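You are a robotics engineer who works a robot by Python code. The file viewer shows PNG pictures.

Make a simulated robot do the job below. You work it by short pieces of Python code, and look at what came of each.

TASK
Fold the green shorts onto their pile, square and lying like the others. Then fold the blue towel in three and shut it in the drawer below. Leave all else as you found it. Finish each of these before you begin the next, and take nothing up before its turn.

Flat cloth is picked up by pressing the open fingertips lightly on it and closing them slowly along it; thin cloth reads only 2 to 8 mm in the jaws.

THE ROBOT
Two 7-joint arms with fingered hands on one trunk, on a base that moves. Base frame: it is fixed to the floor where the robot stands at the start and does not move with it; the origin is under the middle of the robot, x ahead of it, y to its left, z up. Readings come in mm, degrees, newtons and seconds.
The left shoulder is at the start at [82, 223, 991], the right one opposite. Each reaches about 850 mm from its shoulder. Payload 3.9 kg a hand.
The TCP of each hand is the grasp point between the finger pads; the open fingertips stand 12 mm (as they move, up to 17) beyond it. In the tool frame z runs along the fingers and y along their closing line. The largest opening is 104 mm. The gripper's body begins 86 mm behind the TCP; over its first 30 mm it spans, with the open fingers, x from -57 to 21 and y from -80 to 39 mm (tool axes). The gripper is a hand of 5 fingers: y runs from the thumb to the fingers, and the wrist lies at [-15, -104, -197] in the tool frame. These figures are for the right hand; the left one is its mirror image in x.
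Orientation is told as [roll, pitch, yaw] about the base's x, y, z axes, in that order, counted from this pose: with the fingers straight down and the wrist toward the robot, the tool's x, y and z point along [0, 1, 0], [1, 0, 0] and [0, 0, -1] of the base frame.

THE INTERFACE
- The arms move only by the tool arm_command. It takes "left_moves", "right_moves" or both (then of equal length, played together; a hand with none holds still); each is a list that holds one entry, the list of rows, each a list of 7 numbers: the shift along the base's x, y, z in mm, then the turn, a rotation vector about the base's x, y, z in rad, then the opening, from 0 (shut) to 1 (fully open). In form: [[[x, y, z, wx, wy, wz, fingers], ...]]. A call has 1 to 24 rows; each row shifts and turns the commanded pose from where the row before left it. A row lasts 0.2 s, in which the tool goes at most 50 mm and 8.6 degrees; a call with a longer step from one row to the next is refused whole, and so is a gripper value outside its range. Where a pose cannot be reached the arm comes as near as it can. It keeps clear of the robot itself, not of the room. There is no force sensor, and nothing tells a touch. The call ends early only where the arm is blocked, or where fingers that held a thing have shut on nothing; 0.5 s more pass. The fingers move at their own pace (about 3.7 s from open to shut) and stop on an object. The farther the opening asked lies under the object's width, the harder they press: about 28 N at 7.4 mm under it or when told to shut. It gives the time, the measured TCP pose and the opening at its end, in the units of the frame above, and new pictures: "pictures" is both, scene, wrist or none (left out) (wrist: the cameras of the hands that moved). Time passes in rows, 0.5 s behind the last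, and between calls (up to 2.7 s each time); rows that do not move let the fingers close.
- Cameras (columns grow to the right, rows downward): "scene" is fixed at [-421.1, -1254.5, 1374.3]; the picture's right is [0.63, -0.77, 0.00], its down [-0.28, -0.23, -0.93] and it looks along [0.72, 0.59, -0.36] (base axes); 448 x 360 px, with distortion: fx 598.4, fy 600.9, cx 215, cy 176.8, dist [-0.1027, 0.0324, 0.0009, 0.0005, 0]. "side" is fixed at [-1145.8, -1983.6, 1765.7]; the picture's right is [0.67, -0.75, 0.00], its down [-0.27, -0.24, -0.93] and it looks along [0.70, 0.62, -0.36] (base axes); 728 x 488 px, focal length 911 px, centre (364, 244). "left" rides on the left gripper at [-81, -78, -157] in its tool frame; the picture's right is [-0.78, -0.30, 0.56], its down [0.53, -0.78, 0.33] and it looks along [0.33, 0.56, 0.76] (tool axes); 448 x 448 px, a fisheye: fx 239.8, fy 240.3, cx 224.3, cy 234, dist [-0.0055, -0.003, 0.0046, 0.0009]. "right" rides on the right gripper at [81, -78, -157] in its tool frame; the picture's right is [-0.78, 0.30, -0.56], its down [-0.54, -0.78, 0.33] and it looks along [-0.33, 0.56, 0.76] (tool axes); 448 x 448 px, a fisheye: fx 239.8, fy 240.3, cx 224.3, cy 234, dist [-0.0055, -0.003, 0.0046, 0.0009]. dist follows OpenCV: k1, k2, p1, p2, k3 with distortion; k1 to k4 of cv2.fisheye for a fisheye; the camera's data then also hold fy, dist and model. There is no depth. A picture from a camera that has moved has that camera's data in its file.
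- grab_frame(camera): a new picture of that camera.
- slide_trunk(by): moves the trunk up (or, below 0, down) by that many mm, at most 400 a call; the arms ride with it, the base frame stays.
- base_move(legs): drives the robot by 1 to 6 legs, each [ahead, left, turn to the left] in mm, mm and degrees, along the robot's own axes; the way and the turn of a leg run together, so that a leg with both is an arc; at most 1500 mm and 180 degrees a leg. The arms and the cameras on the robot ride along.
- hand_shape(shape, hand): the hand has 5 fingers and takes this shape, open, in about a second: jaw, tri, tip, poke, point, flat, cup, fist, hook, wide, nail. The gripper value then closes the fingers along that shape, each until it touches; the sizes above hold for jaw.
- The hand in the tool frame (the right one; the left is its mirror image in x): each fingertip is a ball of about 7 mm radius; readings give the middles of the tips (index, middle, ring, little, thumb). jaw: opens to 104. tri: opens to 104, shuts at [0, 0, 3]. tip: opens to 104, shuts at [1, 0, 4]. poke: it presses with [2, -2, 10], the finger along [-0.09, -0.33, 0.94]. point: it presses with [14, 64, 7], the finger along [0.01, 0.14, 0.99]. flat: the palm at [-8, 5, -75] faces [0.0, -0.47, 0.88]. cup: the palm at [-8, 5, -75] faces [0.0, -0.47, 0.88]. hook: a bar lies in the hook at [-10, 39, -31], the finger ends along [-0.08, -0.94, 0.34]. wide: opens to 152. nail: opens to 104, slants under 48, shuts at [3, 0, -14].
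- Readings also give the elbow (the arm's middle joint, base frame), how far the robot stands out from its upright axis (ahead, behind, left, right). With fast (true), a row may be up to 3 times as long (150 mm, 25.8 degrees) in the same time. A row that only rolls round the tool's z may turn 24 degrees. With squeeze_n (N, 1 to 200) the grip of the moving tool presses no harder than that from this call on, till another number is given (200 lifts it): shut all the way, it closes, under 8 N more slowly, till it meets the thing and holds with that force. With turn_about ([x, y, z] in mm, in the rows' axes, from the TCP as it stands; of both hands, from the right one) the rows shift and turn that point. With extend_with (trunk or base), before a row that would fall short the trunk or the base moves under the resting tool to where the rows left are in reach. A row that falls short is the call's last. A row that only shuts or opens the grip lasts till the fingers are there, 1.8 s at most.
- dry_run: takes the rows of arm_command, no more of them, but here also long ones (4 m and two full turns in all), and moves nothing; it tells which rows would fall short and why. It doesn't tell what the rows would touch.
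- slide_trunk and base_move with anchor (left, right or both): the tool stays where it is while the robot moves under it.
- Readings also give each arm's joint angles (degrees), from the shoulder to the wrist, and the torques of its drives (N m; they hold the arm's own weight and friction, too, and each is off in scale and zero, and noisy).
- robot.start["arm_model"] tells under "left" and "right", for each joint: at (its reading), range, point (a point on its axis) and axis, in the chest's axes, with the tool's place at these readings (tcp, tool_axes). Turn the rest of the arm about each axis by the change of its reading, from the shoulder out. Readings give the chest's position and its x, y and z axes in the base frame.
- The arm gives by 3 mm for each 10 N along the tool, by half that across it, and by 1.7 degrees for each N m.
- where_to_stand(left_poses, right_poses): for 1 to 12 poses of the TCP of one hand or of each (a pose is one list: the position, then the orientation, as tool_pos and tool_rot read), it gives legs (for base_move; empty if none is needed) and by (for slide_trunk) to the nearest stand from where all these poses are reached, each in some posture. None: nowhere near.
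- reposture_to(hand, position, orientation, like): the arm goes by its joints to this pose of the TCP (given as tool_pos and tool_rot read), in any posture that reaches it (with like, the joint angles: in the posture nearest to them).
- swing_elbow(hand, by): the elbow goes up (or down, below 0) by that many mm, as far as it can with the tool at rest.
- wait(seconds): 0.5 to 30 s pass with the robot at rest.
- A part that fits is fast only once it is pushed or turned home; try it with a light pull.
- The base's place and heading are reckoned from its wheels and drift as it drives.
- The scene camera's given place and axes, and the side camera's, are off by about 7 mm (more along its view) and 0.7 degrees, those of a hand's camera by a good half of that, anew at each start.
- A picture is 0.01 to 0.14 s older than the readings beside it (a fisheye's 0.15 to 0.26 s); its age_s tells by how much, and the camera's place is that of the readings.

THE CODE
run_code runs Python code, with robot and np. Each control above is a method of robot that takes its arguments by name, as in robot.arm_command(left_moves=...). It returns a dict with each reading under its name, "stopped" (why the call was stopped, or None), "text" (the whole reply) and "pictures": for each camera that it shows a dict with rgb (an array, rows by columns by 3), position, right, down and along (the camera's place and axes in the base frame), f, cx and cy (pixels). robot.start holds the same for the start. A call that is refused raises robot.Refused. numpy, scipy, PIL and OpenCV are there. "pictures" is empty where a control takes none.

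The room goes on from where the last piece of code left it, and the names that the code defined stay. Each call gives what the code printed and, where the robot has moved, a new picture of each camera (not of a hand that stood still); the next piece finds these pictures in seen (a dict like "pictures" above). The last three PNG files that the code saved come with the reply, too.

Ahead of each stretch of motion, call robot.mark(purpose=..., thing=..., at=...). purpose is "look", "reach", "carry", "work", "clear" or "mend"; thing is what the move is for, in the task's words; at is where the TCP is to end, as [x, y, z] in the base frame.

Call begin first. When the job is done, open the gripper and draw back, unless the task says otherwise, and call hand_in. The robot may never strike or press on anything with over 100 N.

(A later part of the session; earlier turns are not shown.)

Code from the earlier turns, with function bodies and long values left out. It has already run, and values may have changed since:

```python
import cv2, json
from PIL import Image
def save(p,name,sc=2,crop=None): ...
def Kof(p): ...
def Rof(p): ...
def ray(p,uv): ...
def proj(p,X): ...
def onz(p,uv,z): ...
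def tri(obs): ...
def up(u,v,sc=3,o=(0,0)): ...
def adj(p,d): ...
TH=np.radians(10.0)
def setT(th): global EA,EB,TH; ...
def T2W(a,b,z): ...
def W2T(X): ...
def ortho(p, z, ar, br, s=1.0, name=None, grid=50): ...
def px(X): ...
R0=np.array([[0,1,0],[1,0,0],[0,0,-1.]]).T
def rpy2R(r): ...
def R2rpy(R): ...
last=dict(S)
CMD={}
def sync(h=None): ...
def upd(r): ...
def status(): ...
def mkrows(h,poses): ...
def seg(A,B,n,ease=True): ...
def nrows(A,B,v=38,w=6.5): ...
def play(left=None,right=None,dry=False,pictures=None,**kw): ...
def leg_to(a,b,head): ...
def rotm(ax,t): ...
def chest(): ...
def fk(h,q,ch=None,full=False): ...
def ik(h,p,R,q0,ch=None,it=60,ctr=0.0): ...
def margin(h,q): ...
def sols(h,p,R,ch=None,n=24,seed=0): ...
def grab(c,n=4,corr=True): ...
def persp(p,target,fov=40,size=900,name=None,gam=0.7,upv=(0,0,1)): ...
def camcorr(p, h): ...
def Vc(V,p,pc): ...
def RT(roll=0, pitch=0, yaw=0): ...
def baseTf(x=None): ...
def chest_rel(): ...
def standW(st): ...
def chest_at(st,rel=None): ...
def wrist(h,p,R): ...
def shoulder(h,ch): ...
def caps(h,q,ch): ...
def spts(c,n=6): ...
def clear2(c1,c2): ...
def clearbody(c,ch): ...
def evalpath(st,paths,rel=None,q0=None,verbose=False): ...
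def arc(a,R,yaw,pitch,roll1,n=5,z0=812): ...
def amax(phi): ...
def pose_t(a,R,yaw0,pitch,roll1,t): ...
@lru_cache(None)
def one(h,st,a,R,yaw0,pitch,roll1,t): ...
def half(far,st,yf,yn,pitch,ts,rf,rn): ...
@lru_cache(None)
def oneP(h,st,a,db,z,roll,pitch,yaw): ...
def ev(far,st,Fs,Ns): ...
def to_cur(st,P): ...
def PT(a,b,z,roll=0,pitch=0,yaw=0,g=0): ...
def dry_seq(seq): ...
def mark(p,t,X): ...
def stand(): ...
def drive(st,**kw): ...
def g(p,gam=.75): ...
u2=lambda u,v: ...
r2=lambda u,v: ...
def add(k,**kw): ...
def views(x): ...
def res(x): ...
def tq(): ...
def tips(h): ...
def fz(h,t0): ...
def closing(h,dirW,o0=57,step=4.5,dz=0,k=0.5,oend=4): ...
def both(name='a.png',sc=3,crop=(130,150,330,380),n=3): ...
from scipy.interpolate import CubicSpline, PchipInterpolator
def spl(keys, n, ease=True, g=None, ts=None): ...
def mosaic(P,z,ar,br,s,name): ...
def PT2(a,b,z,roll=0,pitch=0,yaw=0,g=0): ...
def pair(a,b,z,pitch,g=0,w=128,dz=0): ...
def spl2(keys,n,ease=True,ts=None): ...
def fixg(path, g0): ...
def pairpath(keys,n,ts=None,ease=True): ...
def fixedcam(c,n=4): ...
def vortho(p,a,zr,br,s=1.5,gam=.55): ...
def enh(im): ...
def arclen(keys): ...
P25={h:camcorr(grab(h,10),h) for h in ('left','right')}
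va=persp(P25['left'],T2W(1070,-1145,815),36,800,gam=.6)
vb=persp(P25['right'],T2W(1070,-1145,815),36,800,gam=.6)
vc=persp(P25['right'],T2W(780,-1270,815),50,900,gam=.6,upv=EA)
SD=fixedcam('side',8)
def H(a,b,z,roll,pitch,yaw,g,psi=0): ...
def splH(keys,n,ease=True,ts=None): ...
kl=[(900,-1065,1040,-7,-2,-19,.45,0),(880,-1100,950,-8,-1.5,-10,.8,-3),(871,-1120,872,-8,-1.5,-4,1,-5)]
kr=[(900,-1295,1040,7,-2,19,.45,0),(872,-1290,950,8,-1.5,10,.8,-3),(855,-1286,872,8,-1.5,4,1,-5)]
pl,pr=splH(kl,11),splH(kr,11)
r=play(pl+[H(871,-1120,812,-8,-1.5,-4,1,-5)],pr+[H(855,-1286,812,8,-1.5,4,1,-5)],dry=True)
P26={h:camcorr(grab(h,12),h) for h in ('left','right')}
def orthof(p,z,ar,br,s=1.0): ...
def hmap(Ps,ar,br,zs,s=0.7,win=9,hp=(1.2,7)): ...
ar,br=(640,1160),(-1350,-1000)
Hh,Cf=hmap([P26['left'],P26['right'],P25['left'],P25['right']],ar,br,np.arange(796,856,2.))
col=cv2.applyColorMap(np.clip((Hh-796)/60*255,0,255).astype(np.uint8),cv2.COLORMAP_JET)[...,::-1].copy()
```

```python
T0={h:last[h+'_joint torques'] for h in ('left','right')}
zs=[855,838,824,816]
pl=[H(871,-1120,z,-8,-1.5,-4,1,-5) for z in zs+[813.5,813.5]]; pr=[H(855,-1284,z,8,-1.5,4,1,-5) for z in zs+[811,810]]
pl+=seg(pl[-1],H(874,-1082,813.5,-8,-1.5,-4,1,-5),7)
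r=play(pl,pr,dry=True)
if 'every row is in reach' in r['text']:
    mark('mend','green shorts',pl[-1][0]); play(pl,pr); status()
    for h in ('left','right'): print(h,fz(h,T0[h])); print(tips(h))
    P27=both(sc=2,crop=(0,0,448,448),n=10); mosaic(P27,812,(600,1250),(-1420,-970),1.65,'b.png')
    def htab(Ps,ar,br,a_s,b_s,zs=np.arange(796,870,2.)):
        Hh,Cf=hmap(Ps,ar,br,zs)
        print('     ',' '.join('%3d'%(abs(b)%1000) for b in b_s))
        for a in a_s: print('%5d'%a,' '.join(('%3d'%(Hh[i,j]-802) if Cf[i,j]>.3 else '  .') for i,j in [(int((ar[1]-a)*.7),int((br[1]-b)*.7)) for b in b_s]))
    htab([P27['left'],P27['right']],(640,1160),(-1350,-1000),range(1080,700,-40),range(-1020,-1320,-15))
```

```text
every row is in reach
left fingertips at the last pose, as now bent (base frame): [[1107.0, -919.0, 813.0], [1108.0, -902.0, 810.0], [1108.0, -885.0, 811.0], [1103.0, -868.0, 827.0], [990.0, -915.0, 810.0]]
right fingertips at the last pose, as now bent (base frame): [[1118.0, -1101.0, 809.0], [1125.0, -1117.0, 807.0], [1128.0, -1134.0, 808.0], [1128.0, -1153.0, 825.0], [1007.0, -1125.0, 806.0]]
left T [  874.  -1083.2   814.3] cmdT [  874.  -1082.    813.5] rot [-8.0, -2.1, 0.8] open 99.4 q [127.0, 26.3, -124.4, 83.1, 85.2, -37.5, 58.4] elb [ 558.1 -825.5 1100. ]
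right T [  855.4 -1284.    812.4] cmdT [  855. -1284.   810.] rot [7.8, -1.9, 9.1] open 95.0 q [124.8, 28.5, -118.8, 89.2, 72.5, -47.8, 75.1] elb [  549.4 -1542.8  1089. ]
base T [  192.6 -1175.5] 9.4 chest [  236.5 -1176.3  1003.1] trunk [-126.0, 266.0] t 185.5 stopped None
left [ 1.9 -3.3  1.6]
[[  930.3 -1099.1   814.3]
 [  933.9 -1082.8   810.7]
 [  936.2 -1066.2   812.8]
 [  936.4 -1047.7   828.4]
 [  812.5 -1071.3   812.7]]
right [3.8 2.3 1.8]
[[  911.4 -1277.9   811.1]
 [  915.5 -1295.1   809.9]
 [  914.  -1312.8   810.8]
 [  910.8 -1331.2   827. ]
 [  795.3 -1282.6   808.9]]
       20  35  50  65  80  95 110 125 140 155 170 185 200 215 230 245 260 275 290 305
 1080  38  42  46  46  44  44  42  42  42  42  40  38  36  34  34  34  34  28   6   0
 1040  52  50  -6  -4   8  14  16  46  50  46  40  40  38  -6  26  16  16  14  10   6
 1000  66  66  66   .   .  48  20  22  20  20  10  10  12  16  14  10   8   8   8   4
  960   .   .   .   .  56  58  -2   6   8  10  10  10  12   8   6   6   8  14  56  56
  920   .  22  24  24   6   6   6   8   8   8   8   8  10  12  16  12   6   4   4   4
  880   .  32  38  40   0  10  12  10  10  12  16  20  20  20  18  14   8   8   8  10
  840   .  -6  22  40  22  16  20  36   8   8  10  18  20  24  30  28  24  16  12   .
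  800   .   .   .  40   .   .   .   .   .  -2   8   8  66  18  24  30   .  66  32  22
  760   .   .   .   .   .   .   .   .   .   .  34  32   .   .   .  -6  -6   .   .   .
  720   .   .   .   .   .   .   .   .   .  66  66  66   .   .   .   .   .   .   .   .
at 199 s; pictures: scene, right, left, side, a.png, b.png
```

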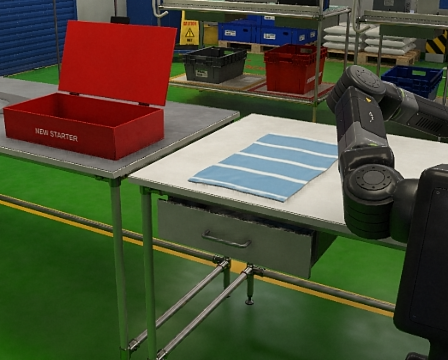

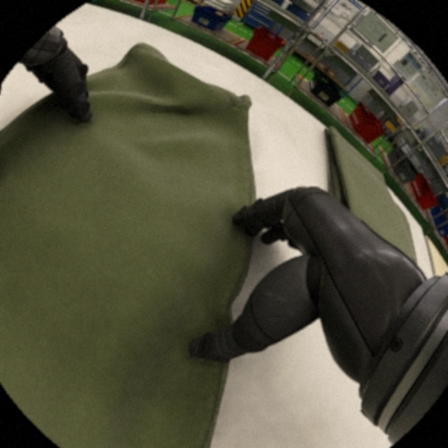

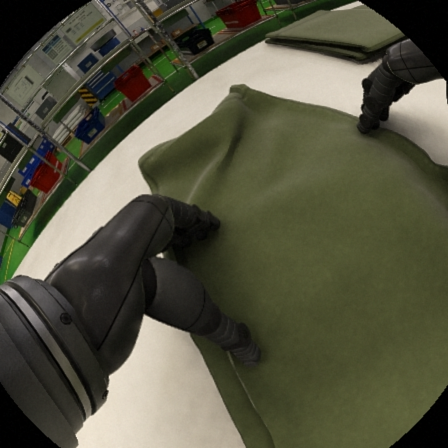

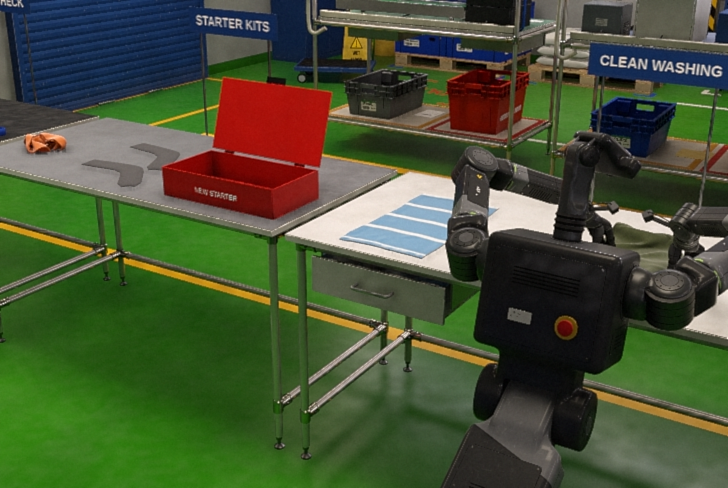

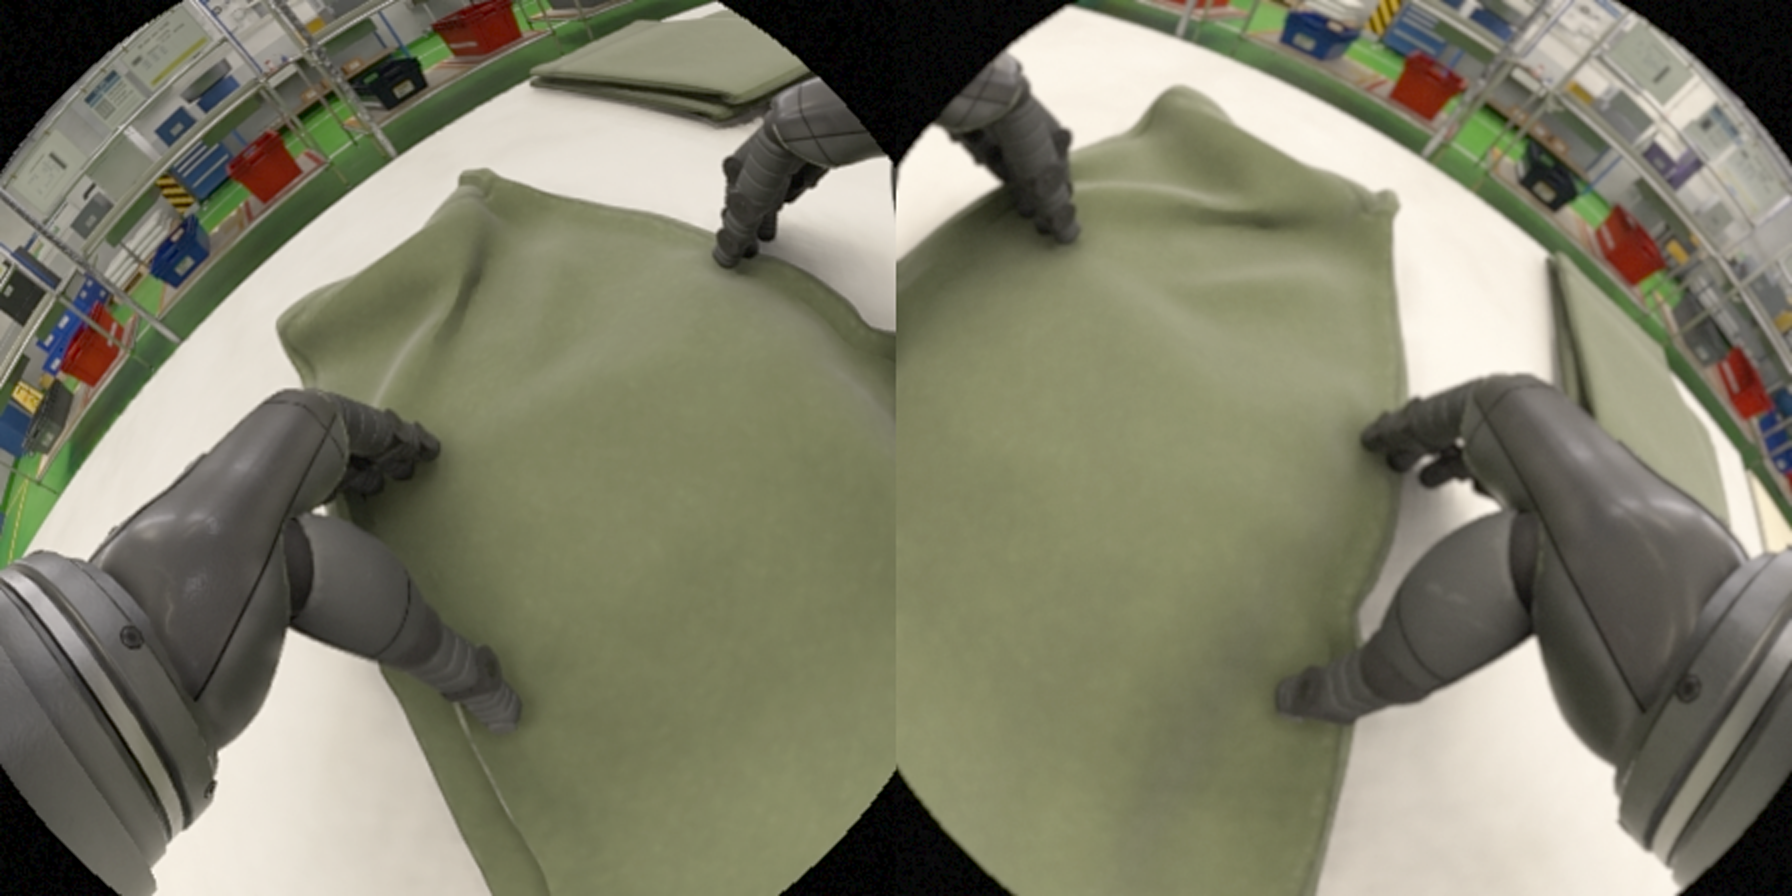

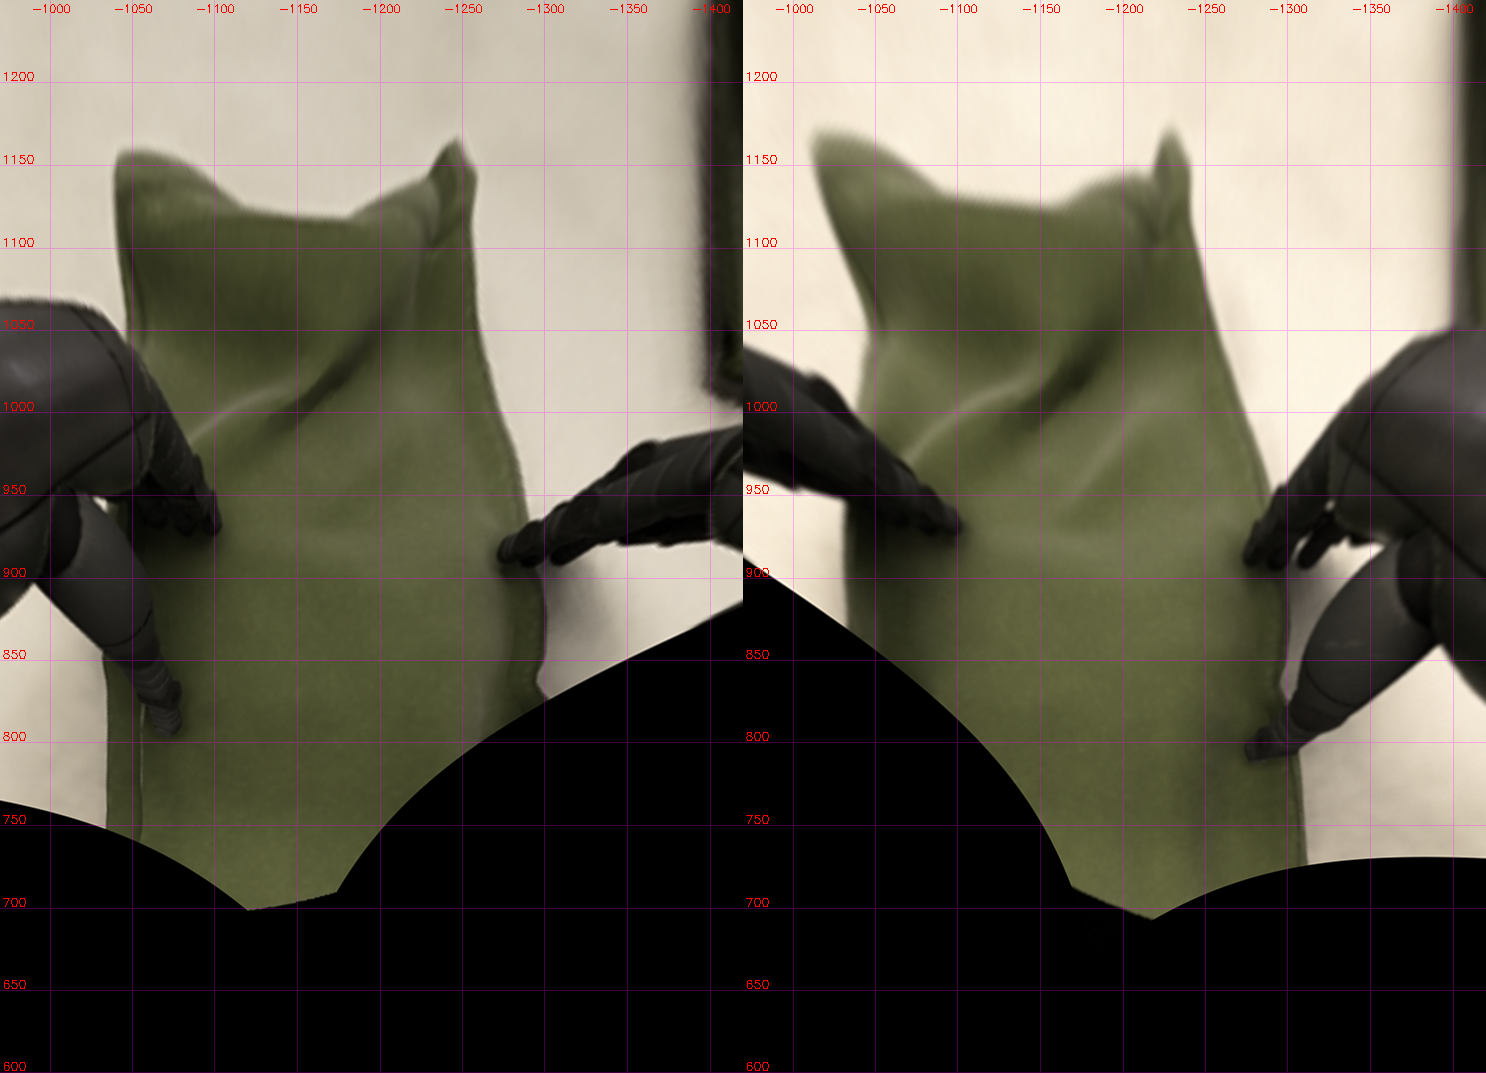

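```python
status()
```

```text
left T [  874.  -1083.2   814.3] cmdT [  874.  -1082.    813.5] rot [-8.0, -2.1, 0.8] open 99.4 q [127.0, 26.3, -124.4, 83.1, 85.2, -37.5, 58.4] elb [ 558.1 -825.5 1100. ]
right T [  855.4 -1284.    812.4] cmdT [  855. -1284.   810.] rot [7.8, -1.9, 9.1] open 95.0 q [124.8, 28.5, -118.8, 89.2, 72.5, -47.8, 75.1] elb [  549.4 -1542.8  1089. ]
base T [  192.6 -1175.5] 9.4 chest [  236.5 -1176.3  1003.1] trunk [-126.0, 266.0] t 185.5 stopped None
at 199 s; pictures: none, as the robot has not moved
```

```python
P28=both(sc=2,crop=(0,0,448,448),n=4)
S=fixedcam('scene'); SD=fixedcam('side')
persp(S,T2W(900,-1250,815),fov=22,size=900,name='b.png')
mosaic(P28,808,(620,1200),(-1400,-950),1.4,'c.png')
print(tips('left'));print(tips('right'))
```

```text
[[  930.3 -1099.1   814.3]
 [  933.9 -1082.8   810.7]
 [  936.2 -1066.2   812.8]
 [  936.4 -1047.7   828.4]
 [  812.5 -1071.3   812.7]]
[[  911.4 -1277.9   811.1]
 [  915.5 -1295.1   809.9]
 [  914.  -1312.8   810.8]
 [  910.8 -1331.2   827. ]
 [  795.3 -1282.6   808.9]]
at 211 s; pictures: a.png, b.png, c.png
```

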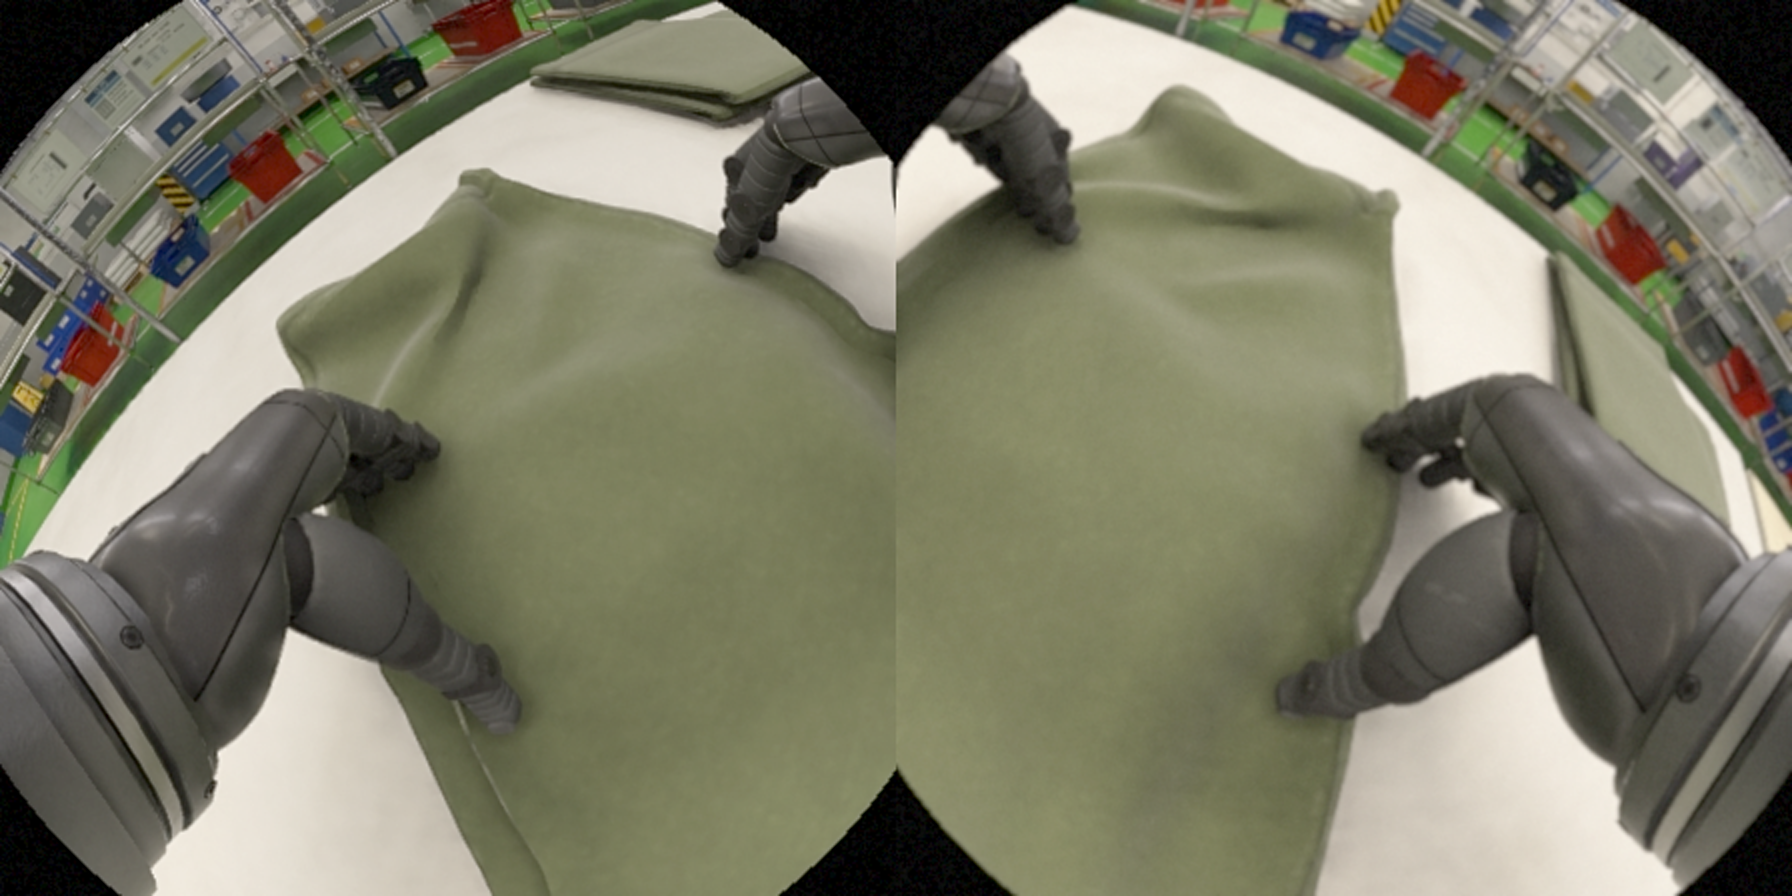

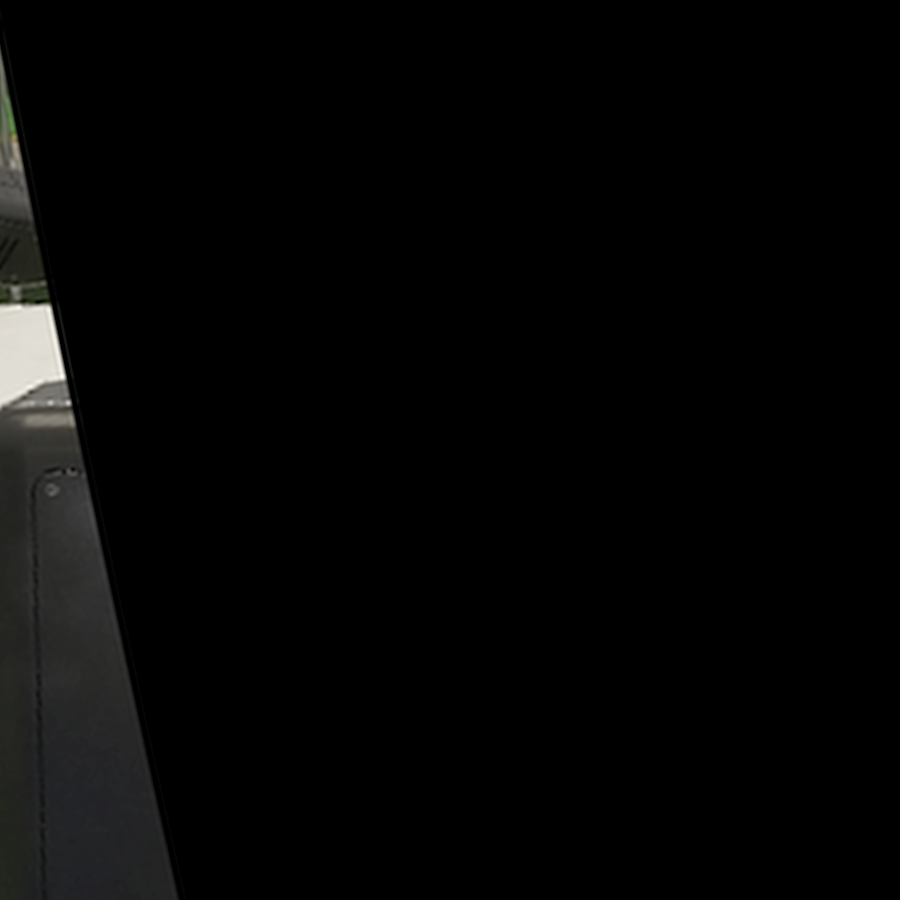

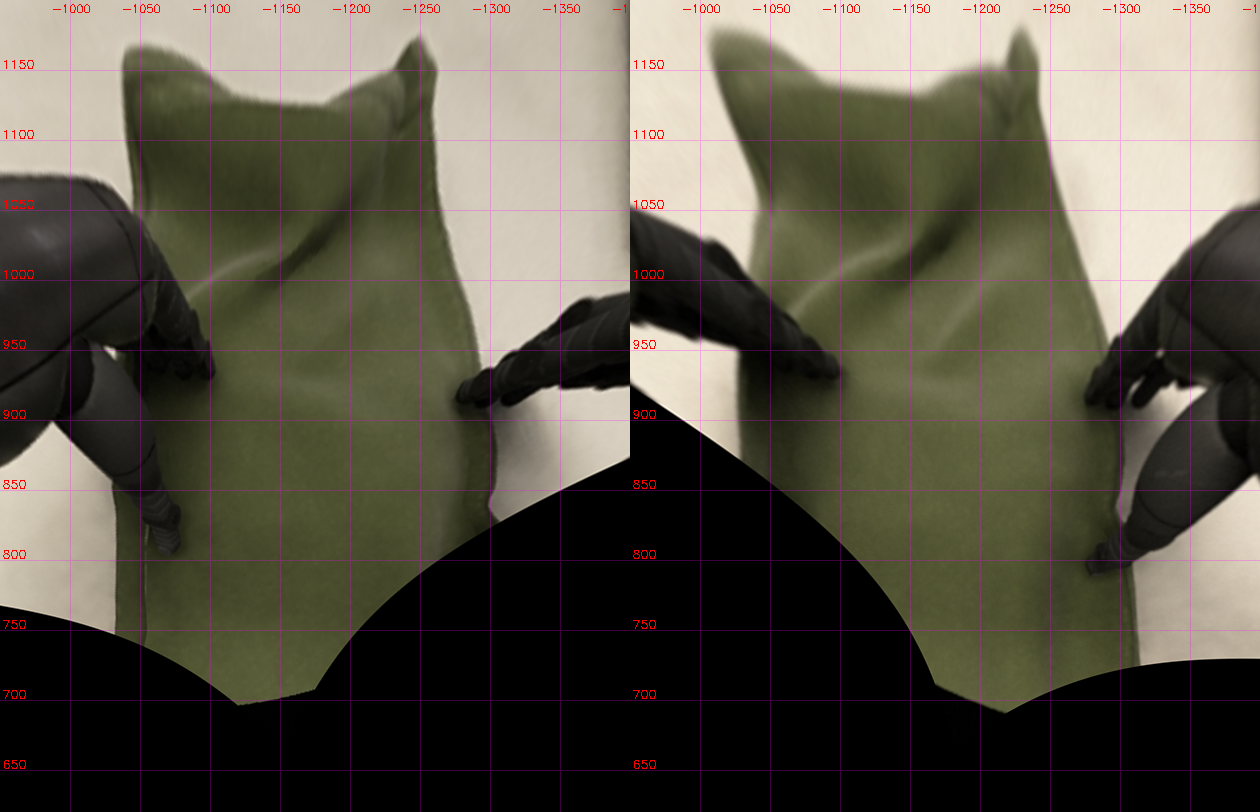

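```python
persp(SD,T2W(1000,-1250,815),fov=14,size=900,name='a.png')
save(SD['rgb'],'b.png',2)
htab([P28['left'],P28['right']],(700,1180),(-1320,-1020),list(range(1140,700,-20)),list(range(-1050,-1310,-20)),zs=np.arange(796,880,2.))
```

```text
50  70  90 110 130 150 170 190 210 230 250 270 290
 1140  52  24  26  24  16  16  54  54  26  54  26  52  52
 1120  60  34  34  32  24  24  28  32  32  32  32  28  58
 1100  42  44  40  40  34  32  36  38  34  34  34  30  64
 1080  46  50  44  42  42  40  40  38  34  34  34  30   6
 1060  38  26  46   6  46  48  40  38  36  30  30  24  10
 1040  -6  -2  12  16  50  50  40  40  -6  16  16  14  10
 1020  -2   2  16  20  22  26  26  20   6  10  10  10   8
 1000  76   .  46  20  22  20  10  10  16  14  10   8   8
  980  76   .  52  22  22  10  10  12  14  14   8   8   8
  960  76   .  58  26   6  10  10  12  10   8   8  10  56
  940  16   8   8   8   8  -6   6   8  10  12   8   0  54
  920  24  24   6   6   8  10  10  10  12  22  14   6   4
  900  32  28  10   8  10  12  18  18  14  36  12   6   6
  880  38  -6   4  10  10  10  18  22  20  18  10   8   8
  860  40  -6   8  10  10  10  12  24  22  24  20  16  12
  840  24  42  14  12  38   8  10  18  22  30  28  20  12
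  820  18  50  20  -6  54   8   8  10  24  32  30   4  68
  800   .  50   .   .   .  76   8  76  16  24   .  76  28
  780   .   .   .  -2  -4   .  48  48   .   2  -4   .  36
  760   .   .   .   .   .   .  32  32   .   .  -6   .   .
  740   .   .   .   .   .   .  -2   4   .   .   .   .   .
  720   .   .   .   .   .   .  64  70   .   .   .   .   .
at 211 s; pictures: a.png, b.png
```

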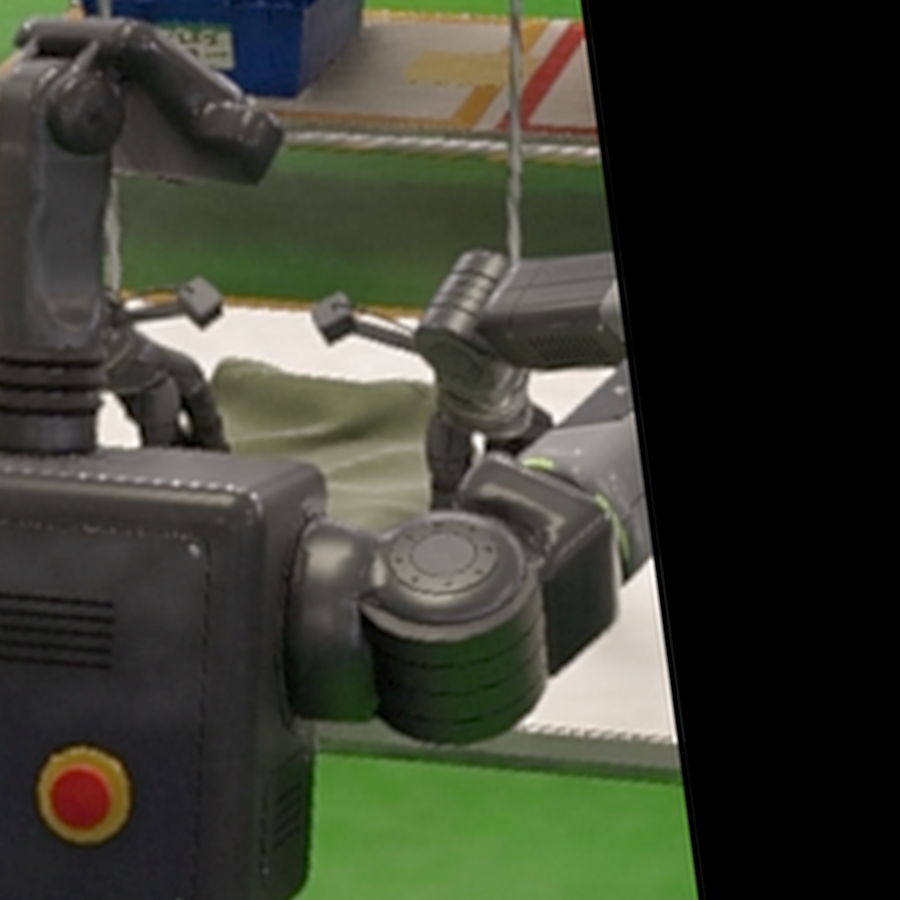

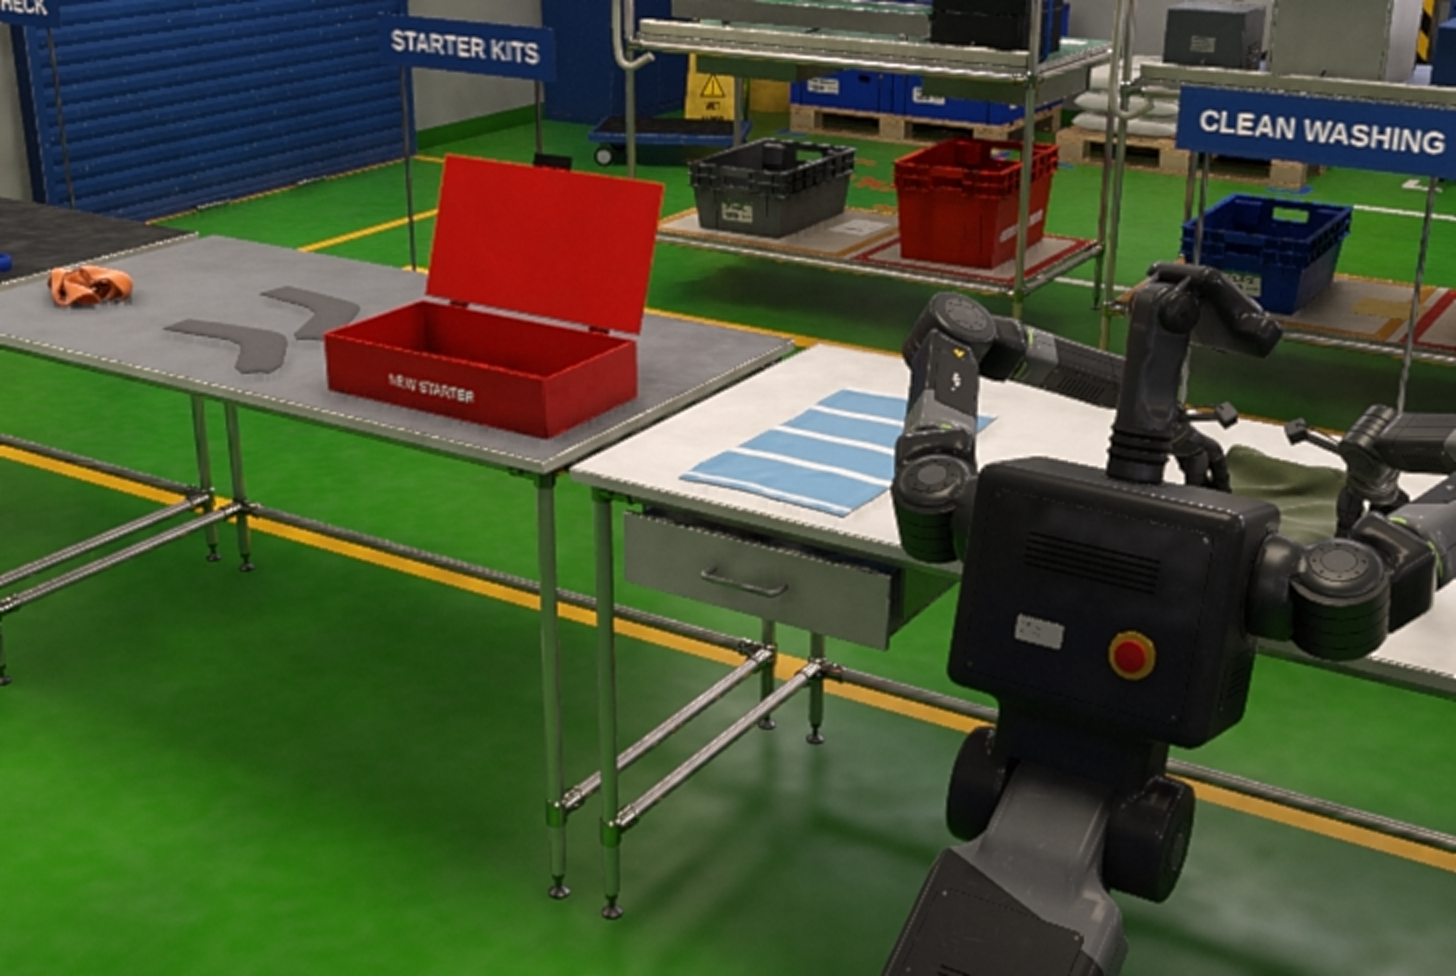

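```python
persp(P28['left'],T2W(790,-1050,808),fov=45,size=900,name='a.png',gam=.55,upv=tuple(EA))
persp(P28['right'],T2W(830,-1290,808),fov=60,size=900,name='b.png',gam=.55,upv=tuple(EA))
persp(P28['left'],T2W(900,-1290,808),fov=50,size=900,name='c.png',gam=.55)
```

```text
at 211 s; pictures: a.png, b.png, c.png
```

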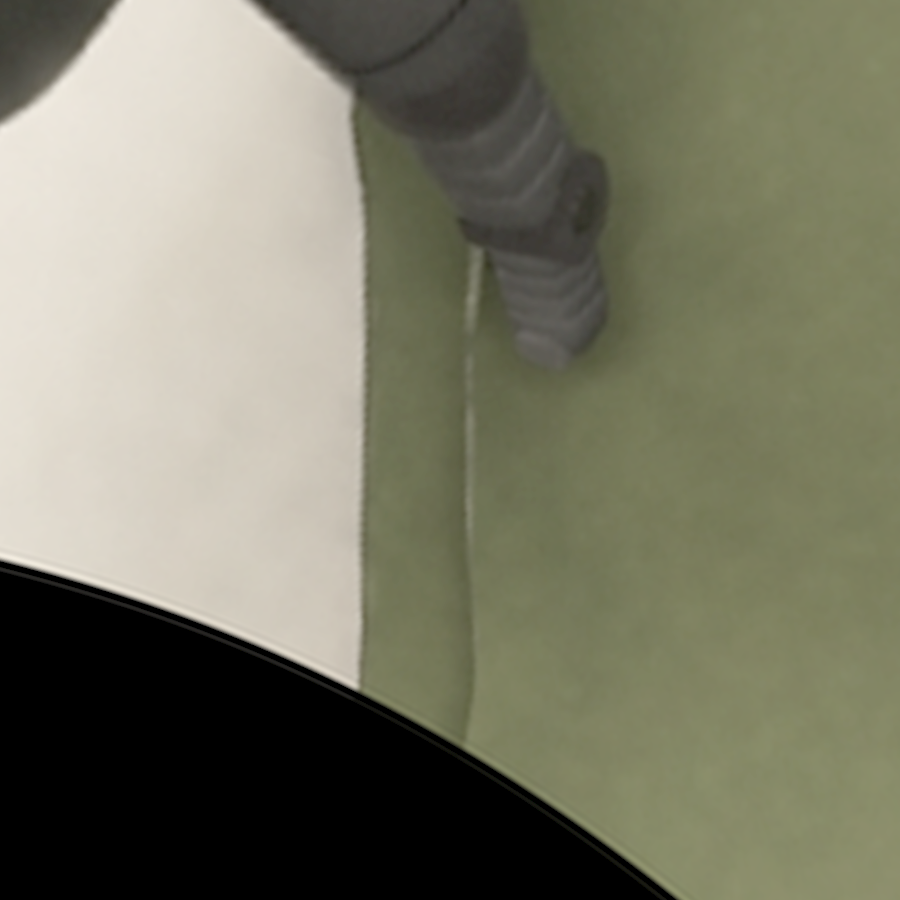

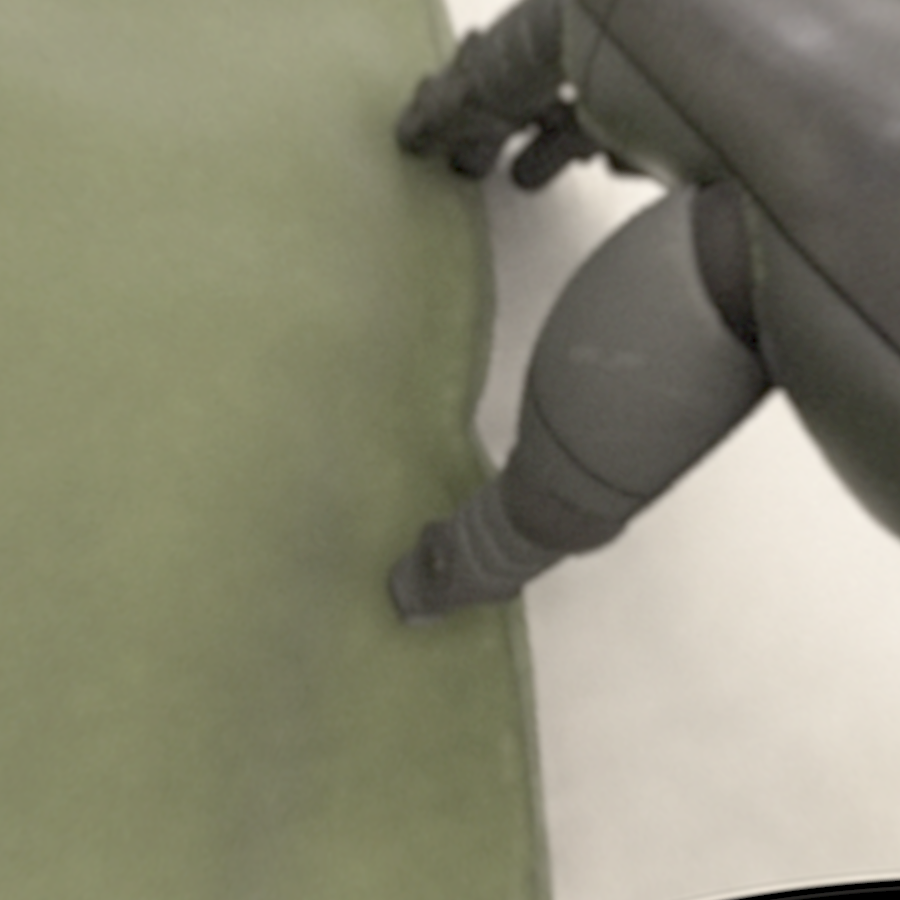

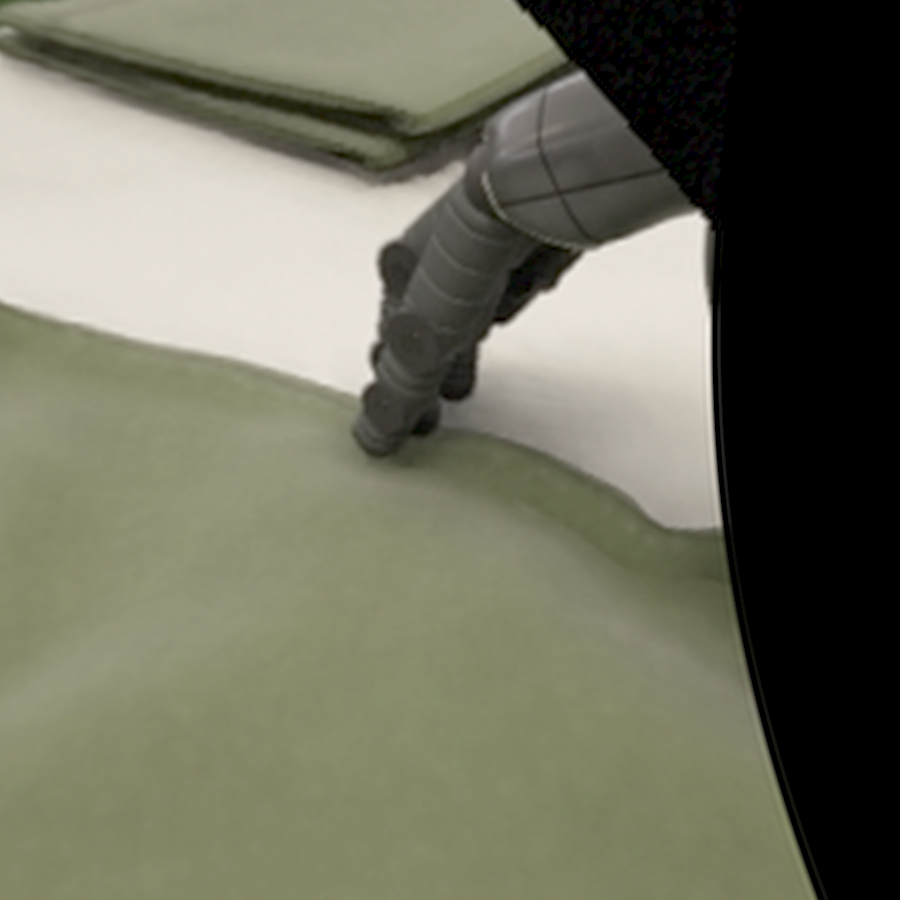

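```python
L1=H(874,-1082,811,-8,-1.5,-4,1,-5)
R1=H(854,-1300,810.5,8,-1.5,4,1,-5)
Ls=seg(CMD['left'],L1,1)+[L1]*4
Rs=[CMD['right']]+seg(CMD['right'],R1,4)
r=play(Ls,Rs,dry=True)
if 'every row is in reach' in r['text']:
    mark('mend','green shorts',R1[0]); r=play(Ls,Rs); status()
    P29=both(sc=2,crop=(0,0,448,448),n=4)
    mosaic(P29,808,(620,1200),(-1400,-950),1.4,'c.png')
    htab([P29['left'],P29['right']],(700,1180),(-1320,-1020),list(range(1000,760,-20)),list(range(-1050,-1310,-20)),zs=np.arange(796,880,2.))
```

```text
every row is in reach
left fingertips at the last pose, as now bent (base frame): [[1107.0, -919.0, 810.0], [1108.0, -902.0, 807.0], [1107.0, -885.0, 809.0], [1103.0, -868.0, 824.0], [986.0, -915.0, 809.0]]
right fingertips at the last pose, as now bent (base frame): [[1124.0, -1116.0, 810.0], [1127.0, -1133.0, 807.0], [1130.0, -1150.0, 809.0], [1130.0, -1168.0, 825.0], [1011.0, -1140.0, 807.0]]
left T [  874.2 -1082.9   813.8] cmdT [  874. -1082.   811.] rot [-8.0, -2.3, 0.9] open 100.5 q [127.0, 26.3, -124.4, 83.2, 84.7, -37.4, 58.9] elb [ 558.1 -825.5 1099. ]
right T [  854.2 -1298.5   812.4] cmdT [  854.  -1300.    810.5] rot [7.9, -1.8, 8.9] open 93.4 q [125.8, 30.3, -120.0, 90.1, 73.2, -46.8, 74.2] elb [  544.7 -1552.2  1090. ]
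base T [  192.6 -1175.5] 9.4 chest [  236.4 -1176.   1002.3] trunk [-126.0, 266.0] t 214.6 stopped None
       50  70  90 110 130 150 170 190 210 230 250 270 290
 1000  76   8  12  50  22  20  12  12  16  14   8   6   6
  980  76   .   .  22  24  10  12  12  12   8   6   6   6
  960   .   .  56  26   6  10  10  12   8   8   8   6   6
  940  16  10   6   6   8   8   8   8  10  10  10  76  54
  920  22  20   4   4   8  10  10  10   0  26  20  76   4
  900  30  -4  10   8   8  12  16  16  14  16  16   8   8
  880  32  -6   6  12  10  12  16  18  20  18   4   8  10
  860  22  -6  -6  10  30  10  14  18  20  20  16  12  12
  840  22  50  -6  -4  38  10  10  16  18  20  20  -6   .
  820  -6  62   .   .  34  46   8  12  16  36  32   .  -6
  800   .   .   .   .   .  64  64  66  66   2   .   .   .
  780   .   .   .  -6   .   .  36  38   .  -6   .   .   .
at 220 s; pictures: scene, right, side, a.png, c.png
```

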